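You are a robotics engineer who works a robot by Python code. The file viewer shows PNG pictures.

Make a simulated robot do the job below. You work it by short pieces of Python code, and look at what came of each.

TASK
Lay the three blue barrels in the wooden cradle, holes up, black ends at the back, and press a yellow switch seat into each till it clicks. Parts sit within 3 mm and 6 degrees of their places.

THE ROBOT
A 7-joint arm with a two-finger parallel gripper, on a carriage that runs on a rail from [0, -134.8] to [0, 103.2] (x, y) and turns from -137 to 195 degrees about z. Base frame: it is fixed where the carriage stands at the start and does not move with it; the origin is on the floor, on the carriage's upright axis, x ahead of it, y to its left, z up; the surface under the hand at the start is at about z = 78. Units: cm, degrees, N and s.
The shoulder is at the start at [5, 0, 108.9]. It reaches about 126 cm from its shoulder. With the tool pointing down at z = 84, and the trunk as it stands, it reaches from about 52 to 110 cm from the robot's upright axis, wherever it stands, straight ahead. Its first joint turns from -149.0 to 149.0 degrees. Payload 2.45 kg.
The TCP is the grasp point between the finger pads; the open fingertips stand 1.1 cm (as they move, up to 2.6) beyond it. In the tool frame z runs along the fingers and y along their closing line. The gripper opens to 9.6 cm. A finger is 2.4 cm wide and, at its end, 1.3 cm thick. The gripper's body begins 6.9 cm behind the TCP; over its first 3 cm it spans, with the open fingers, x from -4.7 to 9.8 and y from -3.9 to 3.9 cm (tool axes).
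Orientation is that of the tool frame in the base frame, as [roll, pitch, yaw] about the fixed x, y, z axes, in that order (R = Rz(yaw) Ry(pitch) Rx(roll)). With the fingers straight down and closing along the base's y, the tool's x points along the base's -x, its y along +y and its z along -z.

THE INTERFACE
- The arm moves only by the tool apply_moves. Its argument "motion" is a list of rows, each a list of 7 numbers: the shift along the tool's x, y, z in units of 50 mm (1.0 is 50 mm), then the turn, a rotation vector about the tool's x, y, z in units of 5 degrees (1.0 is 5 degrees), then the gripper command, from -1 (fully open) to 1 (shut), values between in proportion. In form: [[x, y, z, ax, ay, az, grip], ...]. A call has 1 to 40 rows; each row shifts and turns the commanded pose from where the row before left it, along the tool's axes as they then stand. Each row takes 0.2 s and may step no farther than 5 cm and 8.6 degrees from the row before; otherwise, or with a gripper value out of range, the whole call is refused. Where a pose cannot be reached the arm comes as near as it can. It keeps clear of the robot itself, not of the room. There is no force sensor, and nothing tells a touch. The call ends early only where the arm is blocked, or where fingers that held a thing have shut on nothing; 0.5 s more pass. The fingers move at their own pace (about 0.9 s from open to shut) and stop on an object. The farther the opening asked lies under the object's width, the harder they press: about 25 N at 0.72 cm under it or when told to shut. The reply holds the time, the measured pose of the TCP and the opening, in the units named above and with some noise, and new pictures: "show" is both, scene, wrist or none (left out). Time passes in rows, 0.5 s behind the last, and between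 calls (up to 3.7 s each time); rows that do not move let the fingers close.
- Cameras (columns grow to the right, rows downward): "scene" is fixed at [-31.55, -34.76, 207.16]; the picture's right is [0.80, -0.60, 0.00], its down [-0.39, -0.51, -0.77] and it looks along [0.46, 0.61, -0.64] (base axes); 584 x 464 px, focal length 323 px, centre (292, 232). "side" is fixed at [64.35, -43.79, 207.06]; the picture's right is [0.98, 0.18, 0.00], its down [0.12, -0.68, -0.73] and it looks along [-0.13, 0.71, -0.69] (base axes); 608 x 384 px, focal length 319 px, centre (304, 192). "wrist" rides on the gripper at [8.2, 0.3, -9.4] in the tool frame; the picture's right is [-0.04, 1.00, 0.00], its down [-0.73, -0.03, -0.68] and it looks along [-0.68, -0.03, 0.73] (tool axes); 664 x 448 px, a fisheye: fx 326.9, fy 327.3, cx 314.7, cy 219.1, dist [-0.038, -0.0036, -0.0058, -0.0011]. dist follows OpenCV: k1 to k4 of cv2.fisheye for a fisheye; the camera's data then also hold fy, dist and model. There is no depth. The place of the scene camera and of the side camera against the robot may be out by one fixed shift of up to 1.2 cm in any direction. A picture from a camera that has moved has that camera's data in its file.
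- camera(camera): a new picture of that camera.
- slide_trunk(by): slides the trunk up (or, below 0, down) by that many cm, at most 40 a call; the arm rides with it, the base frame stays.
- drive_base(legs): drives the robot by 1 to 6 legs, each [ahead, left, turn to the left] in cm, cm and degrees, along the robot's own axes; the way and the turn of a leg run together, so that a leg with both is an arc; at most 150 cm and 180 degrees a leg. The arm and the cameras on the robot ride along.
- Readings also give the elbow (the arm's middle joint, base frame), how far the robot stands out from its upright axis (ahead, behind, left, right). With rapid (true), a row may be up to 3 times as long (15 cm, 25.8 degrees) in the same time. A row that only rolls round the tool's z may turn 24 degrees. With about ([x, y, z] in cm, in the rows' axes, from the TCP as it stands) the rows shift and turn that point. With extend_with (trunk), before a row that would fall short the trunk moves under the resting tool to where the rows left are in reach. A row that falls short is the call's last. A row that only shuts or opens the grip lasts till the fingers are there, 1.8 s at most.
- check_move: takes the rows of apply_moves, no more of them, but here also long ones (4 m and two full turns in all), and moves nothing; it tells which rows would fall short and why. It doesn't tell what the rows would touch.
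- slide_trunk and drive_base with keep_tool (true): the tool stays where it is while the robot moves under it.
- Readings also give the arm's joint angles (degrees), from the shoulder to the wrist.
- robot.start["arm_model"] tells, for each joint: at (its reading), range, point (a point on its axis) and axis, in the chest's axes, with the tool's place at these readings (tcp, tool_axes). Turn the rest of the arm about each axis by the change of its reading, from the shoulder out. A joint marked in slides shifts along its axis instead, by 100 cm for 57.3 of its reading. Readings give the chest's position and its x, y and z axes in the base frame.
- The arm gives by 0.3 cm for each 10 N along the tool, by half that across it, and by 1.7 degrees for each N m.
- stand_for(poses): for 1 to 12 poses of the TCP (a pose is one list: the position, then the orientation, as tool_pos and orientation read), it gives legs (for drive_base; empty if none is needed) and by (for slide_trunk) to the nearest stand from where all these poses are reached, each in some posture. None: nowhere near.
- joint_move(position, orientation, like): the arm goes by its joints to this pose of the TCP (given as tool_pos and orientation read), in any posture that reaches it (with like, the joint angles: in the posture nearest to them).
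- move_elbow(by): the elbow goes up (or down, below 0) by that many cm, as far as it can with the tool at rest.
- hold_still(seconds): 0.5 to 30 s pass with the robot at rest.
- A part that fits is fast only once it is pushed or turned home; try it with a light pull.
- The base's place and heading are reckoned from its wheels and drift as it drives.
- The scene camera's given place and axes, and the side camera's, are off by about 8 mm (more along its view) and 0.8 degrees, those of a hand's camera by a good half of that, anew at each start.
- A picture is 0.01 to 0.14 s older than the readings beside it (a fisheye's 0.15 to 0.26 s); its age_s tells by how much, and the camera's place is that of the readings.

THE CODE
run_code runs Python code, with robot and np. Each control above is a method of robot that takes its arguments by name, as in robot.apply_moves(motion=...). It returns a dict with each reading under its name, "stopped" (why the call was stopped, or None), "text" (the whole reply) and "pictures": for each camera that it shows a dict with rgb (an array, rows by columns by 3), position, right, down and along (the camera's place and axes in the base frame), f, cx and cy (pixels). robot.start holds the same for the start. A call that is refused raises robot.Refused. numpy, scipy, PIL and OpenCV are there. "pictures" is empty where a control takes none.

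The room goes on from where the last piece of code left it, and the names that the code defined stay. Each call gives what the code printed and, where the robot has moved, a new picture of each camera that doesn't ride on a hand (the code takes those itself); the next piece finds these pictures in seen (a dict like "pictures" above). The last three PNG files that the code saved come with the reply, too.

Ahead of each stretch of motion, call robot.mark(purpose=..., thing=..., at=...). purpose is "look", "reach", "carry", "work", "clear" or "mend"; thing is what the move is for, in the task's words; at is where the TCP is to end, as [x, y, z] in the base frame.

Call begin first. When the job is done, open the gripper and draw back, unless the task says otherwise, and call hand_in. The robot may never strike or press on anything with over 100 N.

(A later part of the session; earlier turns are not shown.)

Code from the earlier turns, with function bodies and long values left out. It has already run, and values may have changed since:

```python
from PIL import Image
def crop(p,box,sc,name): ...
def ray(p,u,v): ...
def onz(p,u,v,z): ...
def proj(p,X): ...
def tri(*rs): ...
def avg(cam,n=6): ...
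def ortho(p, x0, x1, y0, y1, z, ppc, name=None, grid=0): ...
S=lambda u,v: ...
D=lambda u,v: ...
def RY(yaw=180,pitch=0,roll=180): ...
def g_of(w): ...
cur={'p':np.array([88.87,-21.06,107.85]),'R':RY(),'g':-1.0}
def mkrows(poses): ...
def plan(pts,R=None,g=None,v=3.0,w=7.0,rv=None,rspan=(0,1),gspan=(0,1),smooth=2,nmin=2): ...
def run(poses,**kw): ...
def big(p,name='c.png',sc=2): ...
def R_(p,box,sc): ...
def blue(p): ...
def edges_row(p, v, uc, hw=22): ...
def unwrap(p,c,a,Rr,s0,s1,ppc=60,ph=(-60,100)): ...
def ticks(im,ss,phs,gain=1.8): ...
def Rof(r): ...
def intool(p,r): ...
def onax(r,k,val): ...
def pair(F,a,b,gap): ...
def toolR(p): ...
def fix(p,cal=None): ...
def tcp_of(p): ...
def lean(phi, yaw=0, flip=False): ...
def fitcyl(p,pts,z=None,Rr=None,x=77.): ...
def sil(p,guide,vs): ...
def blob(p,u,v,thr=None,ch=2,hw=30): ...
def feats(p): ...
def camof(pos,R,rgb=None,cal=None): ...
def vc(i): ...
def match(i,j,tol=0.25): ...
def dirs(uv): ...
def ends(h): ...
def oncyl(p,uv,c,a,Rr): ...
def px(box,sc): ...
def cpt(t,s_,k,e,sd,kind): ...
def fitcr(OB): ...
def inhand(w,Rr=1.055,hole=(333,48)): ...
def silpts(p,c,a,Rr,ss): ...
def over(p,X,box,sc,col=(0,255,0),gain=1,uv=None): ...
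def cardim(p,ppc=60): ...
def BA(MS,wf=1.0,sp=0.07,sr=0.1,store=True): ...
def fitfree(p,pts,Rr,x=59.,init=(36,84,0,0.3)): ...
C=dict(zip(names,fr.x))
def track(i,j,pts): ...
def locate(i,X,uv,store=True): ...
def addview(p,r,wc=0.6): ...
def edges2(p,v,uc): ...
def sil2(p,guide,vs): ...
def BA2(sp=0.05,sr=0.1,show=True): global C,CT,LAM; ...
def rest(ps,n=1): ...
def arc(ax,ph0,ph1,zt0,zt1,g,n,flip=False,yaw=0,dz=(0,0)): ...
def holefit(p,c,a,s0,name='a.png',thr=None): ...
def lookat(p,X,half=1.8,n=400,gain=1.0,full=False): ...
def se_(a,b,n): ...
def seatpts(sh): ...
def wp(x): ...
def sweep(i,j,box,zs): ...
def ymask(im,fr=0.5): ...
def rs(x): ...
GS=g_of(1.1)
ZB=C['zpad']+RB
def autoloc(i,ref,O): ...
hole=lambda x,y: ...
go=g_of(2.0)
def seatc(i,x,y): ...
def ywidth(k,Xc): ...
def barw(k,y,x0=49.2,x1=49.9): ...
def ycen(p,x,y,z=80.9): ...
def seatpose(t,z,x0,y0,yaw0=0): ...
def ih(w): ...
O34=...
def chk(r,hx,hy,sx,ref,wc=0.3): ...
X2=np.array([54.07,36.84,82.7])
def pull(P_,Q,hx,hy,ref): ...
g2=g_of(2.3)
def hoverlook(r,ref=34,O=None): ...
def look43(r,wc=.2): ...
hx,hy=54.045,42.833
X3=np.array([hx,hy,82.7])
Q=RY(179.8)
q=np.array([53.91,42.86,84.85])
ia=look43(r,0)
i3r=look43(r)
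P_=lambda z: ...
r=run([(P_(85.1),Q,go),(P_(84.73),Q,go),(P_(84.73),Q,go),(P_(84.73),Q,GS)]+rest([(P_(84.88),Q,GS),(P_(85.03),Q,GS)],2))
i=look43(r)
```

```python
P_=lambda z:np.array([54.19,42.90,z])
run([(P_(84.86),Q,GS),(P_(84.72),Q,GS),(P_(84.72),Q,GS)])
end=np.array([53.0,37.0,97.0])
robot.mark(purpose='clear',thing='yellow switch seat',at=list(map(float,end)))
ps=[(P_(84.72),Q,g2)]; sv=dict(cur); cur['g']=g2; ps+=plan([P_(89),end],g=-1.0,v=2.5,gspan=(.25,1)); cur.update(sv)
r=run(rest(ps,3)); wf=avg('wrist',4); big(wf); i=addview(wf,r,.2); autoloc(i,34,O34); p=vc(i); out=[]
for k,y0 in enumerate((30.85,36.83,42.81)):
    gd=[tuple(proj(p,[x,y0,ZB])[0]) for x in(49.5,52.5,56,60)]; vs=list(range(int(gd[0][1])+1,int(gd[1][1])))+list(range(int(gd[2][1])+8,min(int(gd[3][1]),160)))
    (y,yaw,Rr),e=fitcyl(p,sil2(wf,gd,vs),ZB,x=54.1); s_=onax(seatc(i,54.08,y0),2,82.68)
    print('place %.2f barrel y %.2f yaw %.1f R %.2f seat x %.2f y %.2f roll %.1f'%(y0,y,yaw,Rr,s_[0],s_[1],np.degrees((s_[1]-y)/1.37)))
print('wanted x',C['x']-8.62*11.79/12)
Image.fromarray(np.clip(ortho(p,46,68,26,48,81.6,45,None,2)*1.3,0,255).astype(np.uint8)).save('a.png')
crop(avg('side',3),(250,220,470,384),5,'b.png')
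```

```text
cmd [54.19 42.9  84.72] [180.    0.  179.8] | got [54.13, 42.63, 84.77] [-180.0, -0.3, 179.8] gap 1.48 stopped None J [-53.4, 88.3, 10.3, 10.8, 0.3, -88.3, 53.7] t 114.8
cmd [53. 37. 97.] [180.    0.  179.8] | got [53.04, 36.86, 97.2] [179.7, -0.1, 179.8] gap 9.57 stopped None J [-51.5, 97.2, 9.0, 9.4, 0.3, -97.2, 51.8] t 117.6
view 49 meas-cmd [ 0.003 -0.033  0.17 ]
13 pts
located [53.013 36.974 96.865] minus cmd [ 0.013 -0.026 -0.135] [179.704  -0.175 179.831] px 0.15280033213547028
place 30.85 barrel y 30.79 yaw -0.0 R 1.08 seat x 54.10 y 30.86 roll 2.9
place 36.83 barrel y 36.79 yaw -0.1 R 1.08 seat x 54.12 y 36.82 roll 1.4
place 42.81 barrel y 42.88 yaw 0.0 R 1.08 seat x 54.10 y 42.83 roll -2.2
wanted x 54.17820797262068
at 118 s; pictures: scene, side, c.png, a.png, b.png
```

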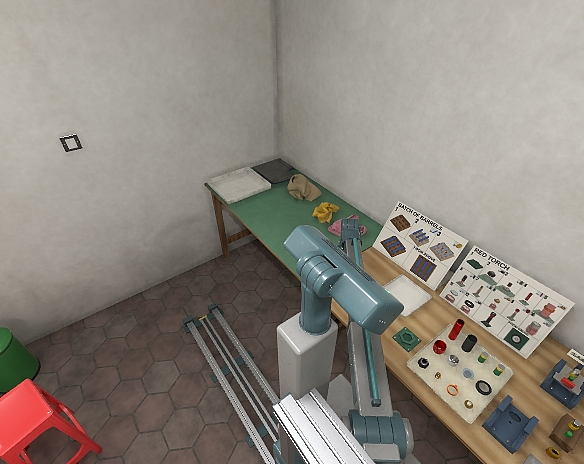

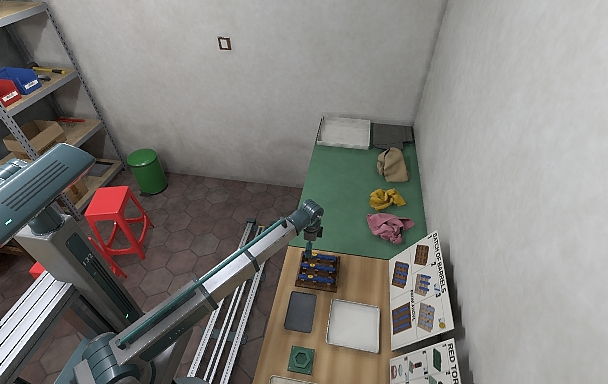

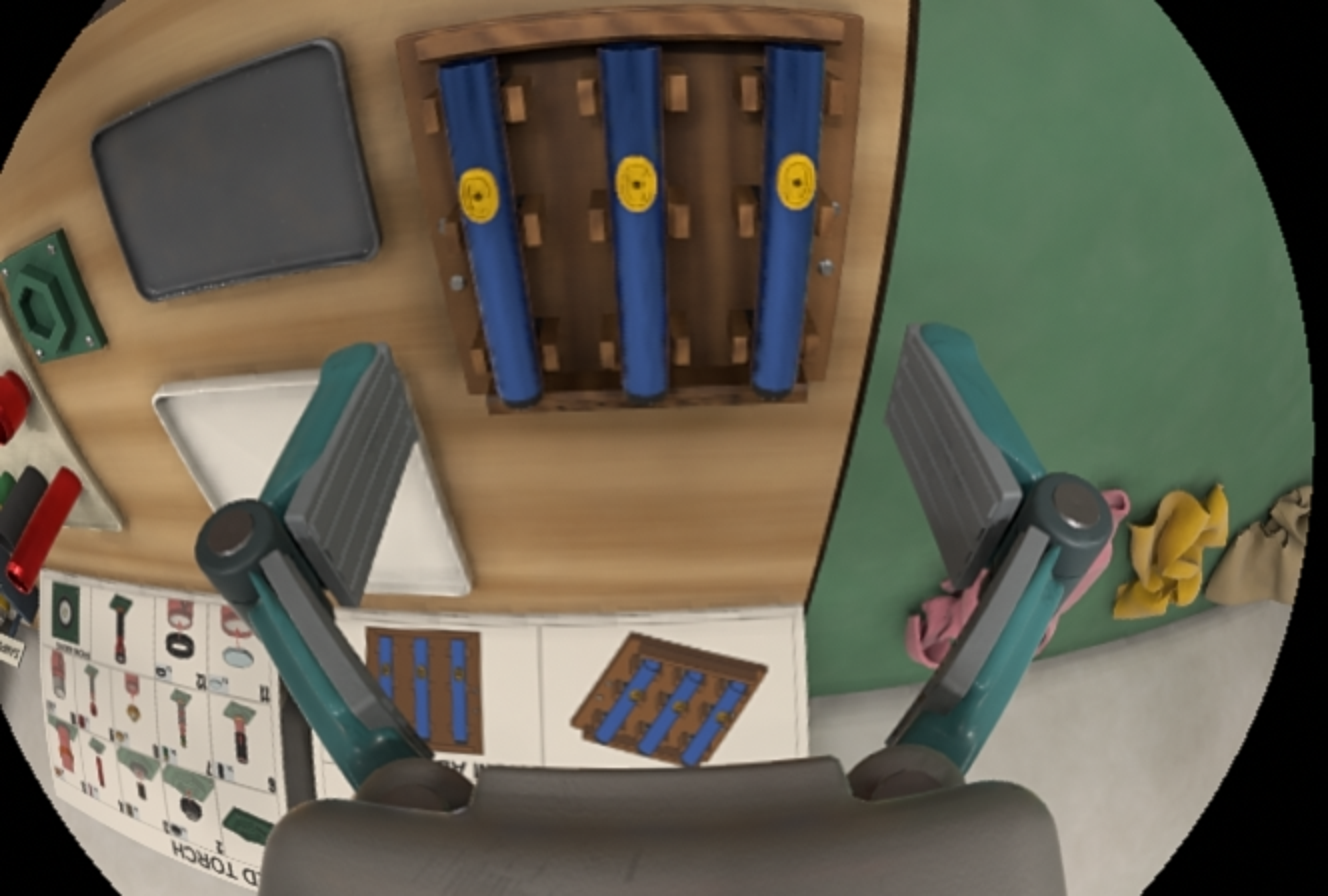

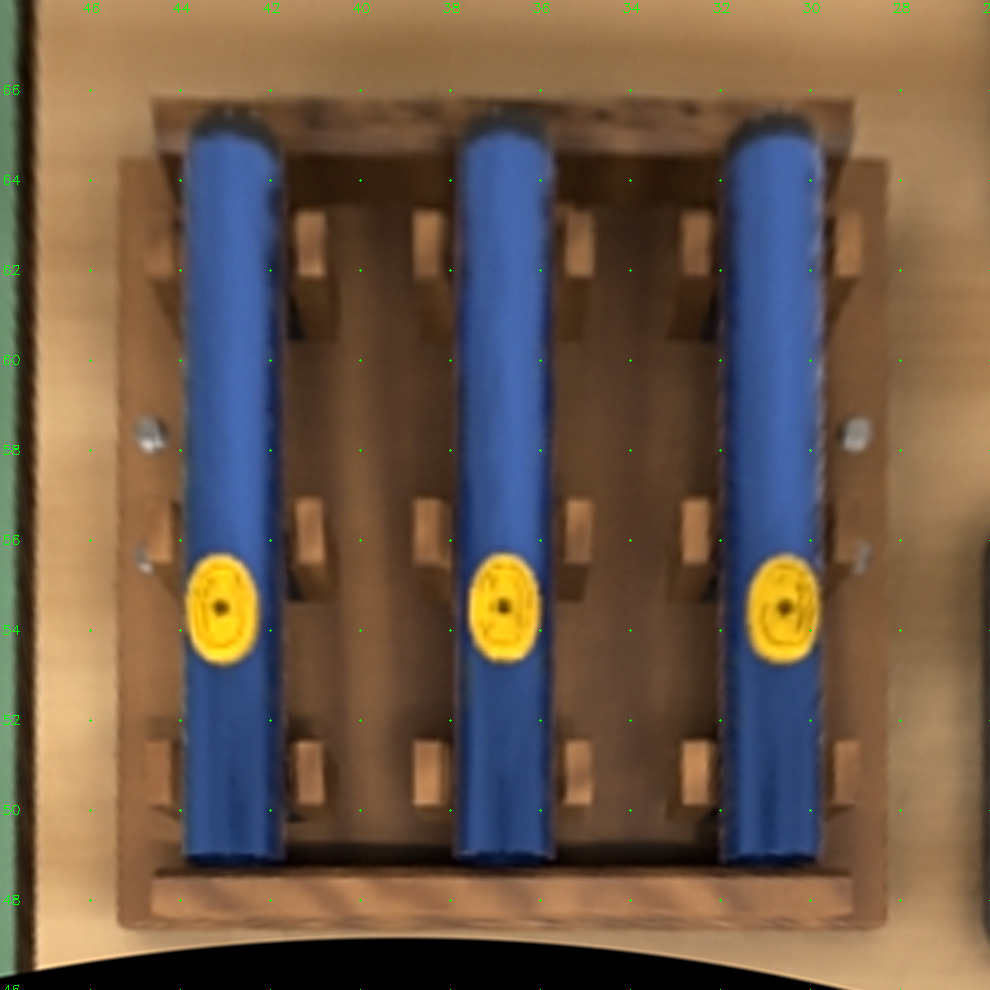

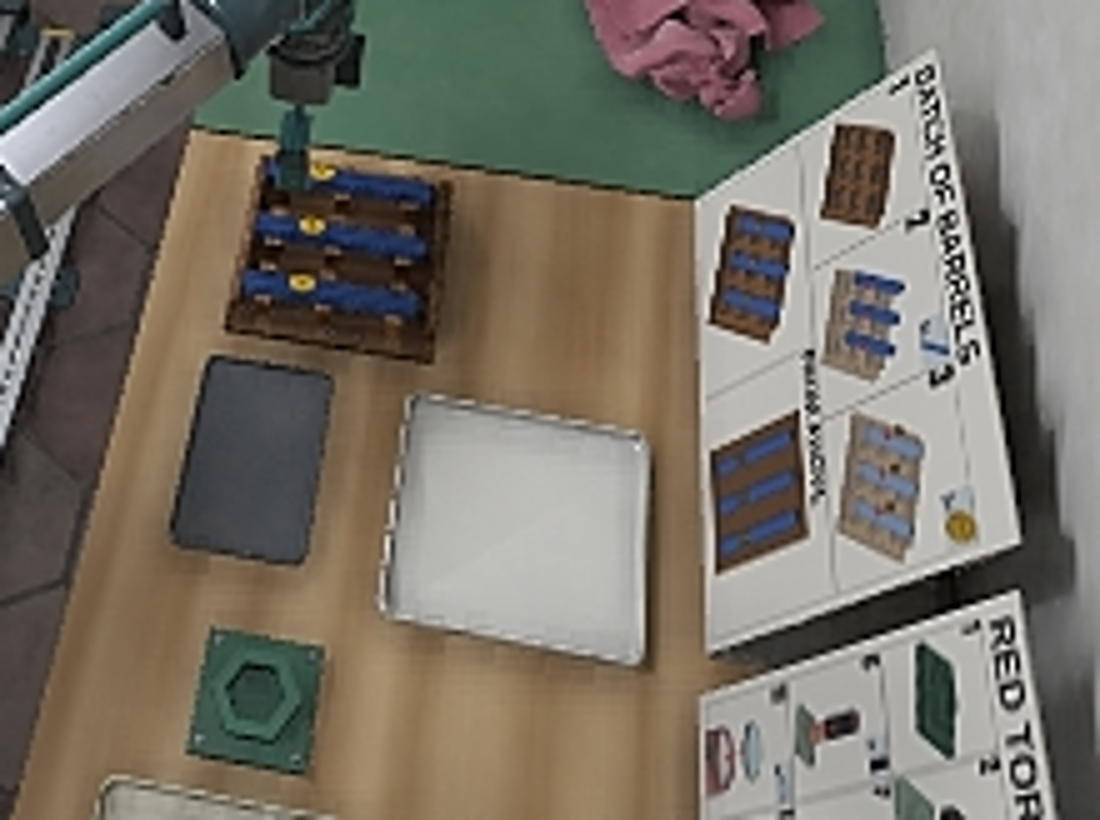

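Request:
hand_in()

```text
Handed in.
```

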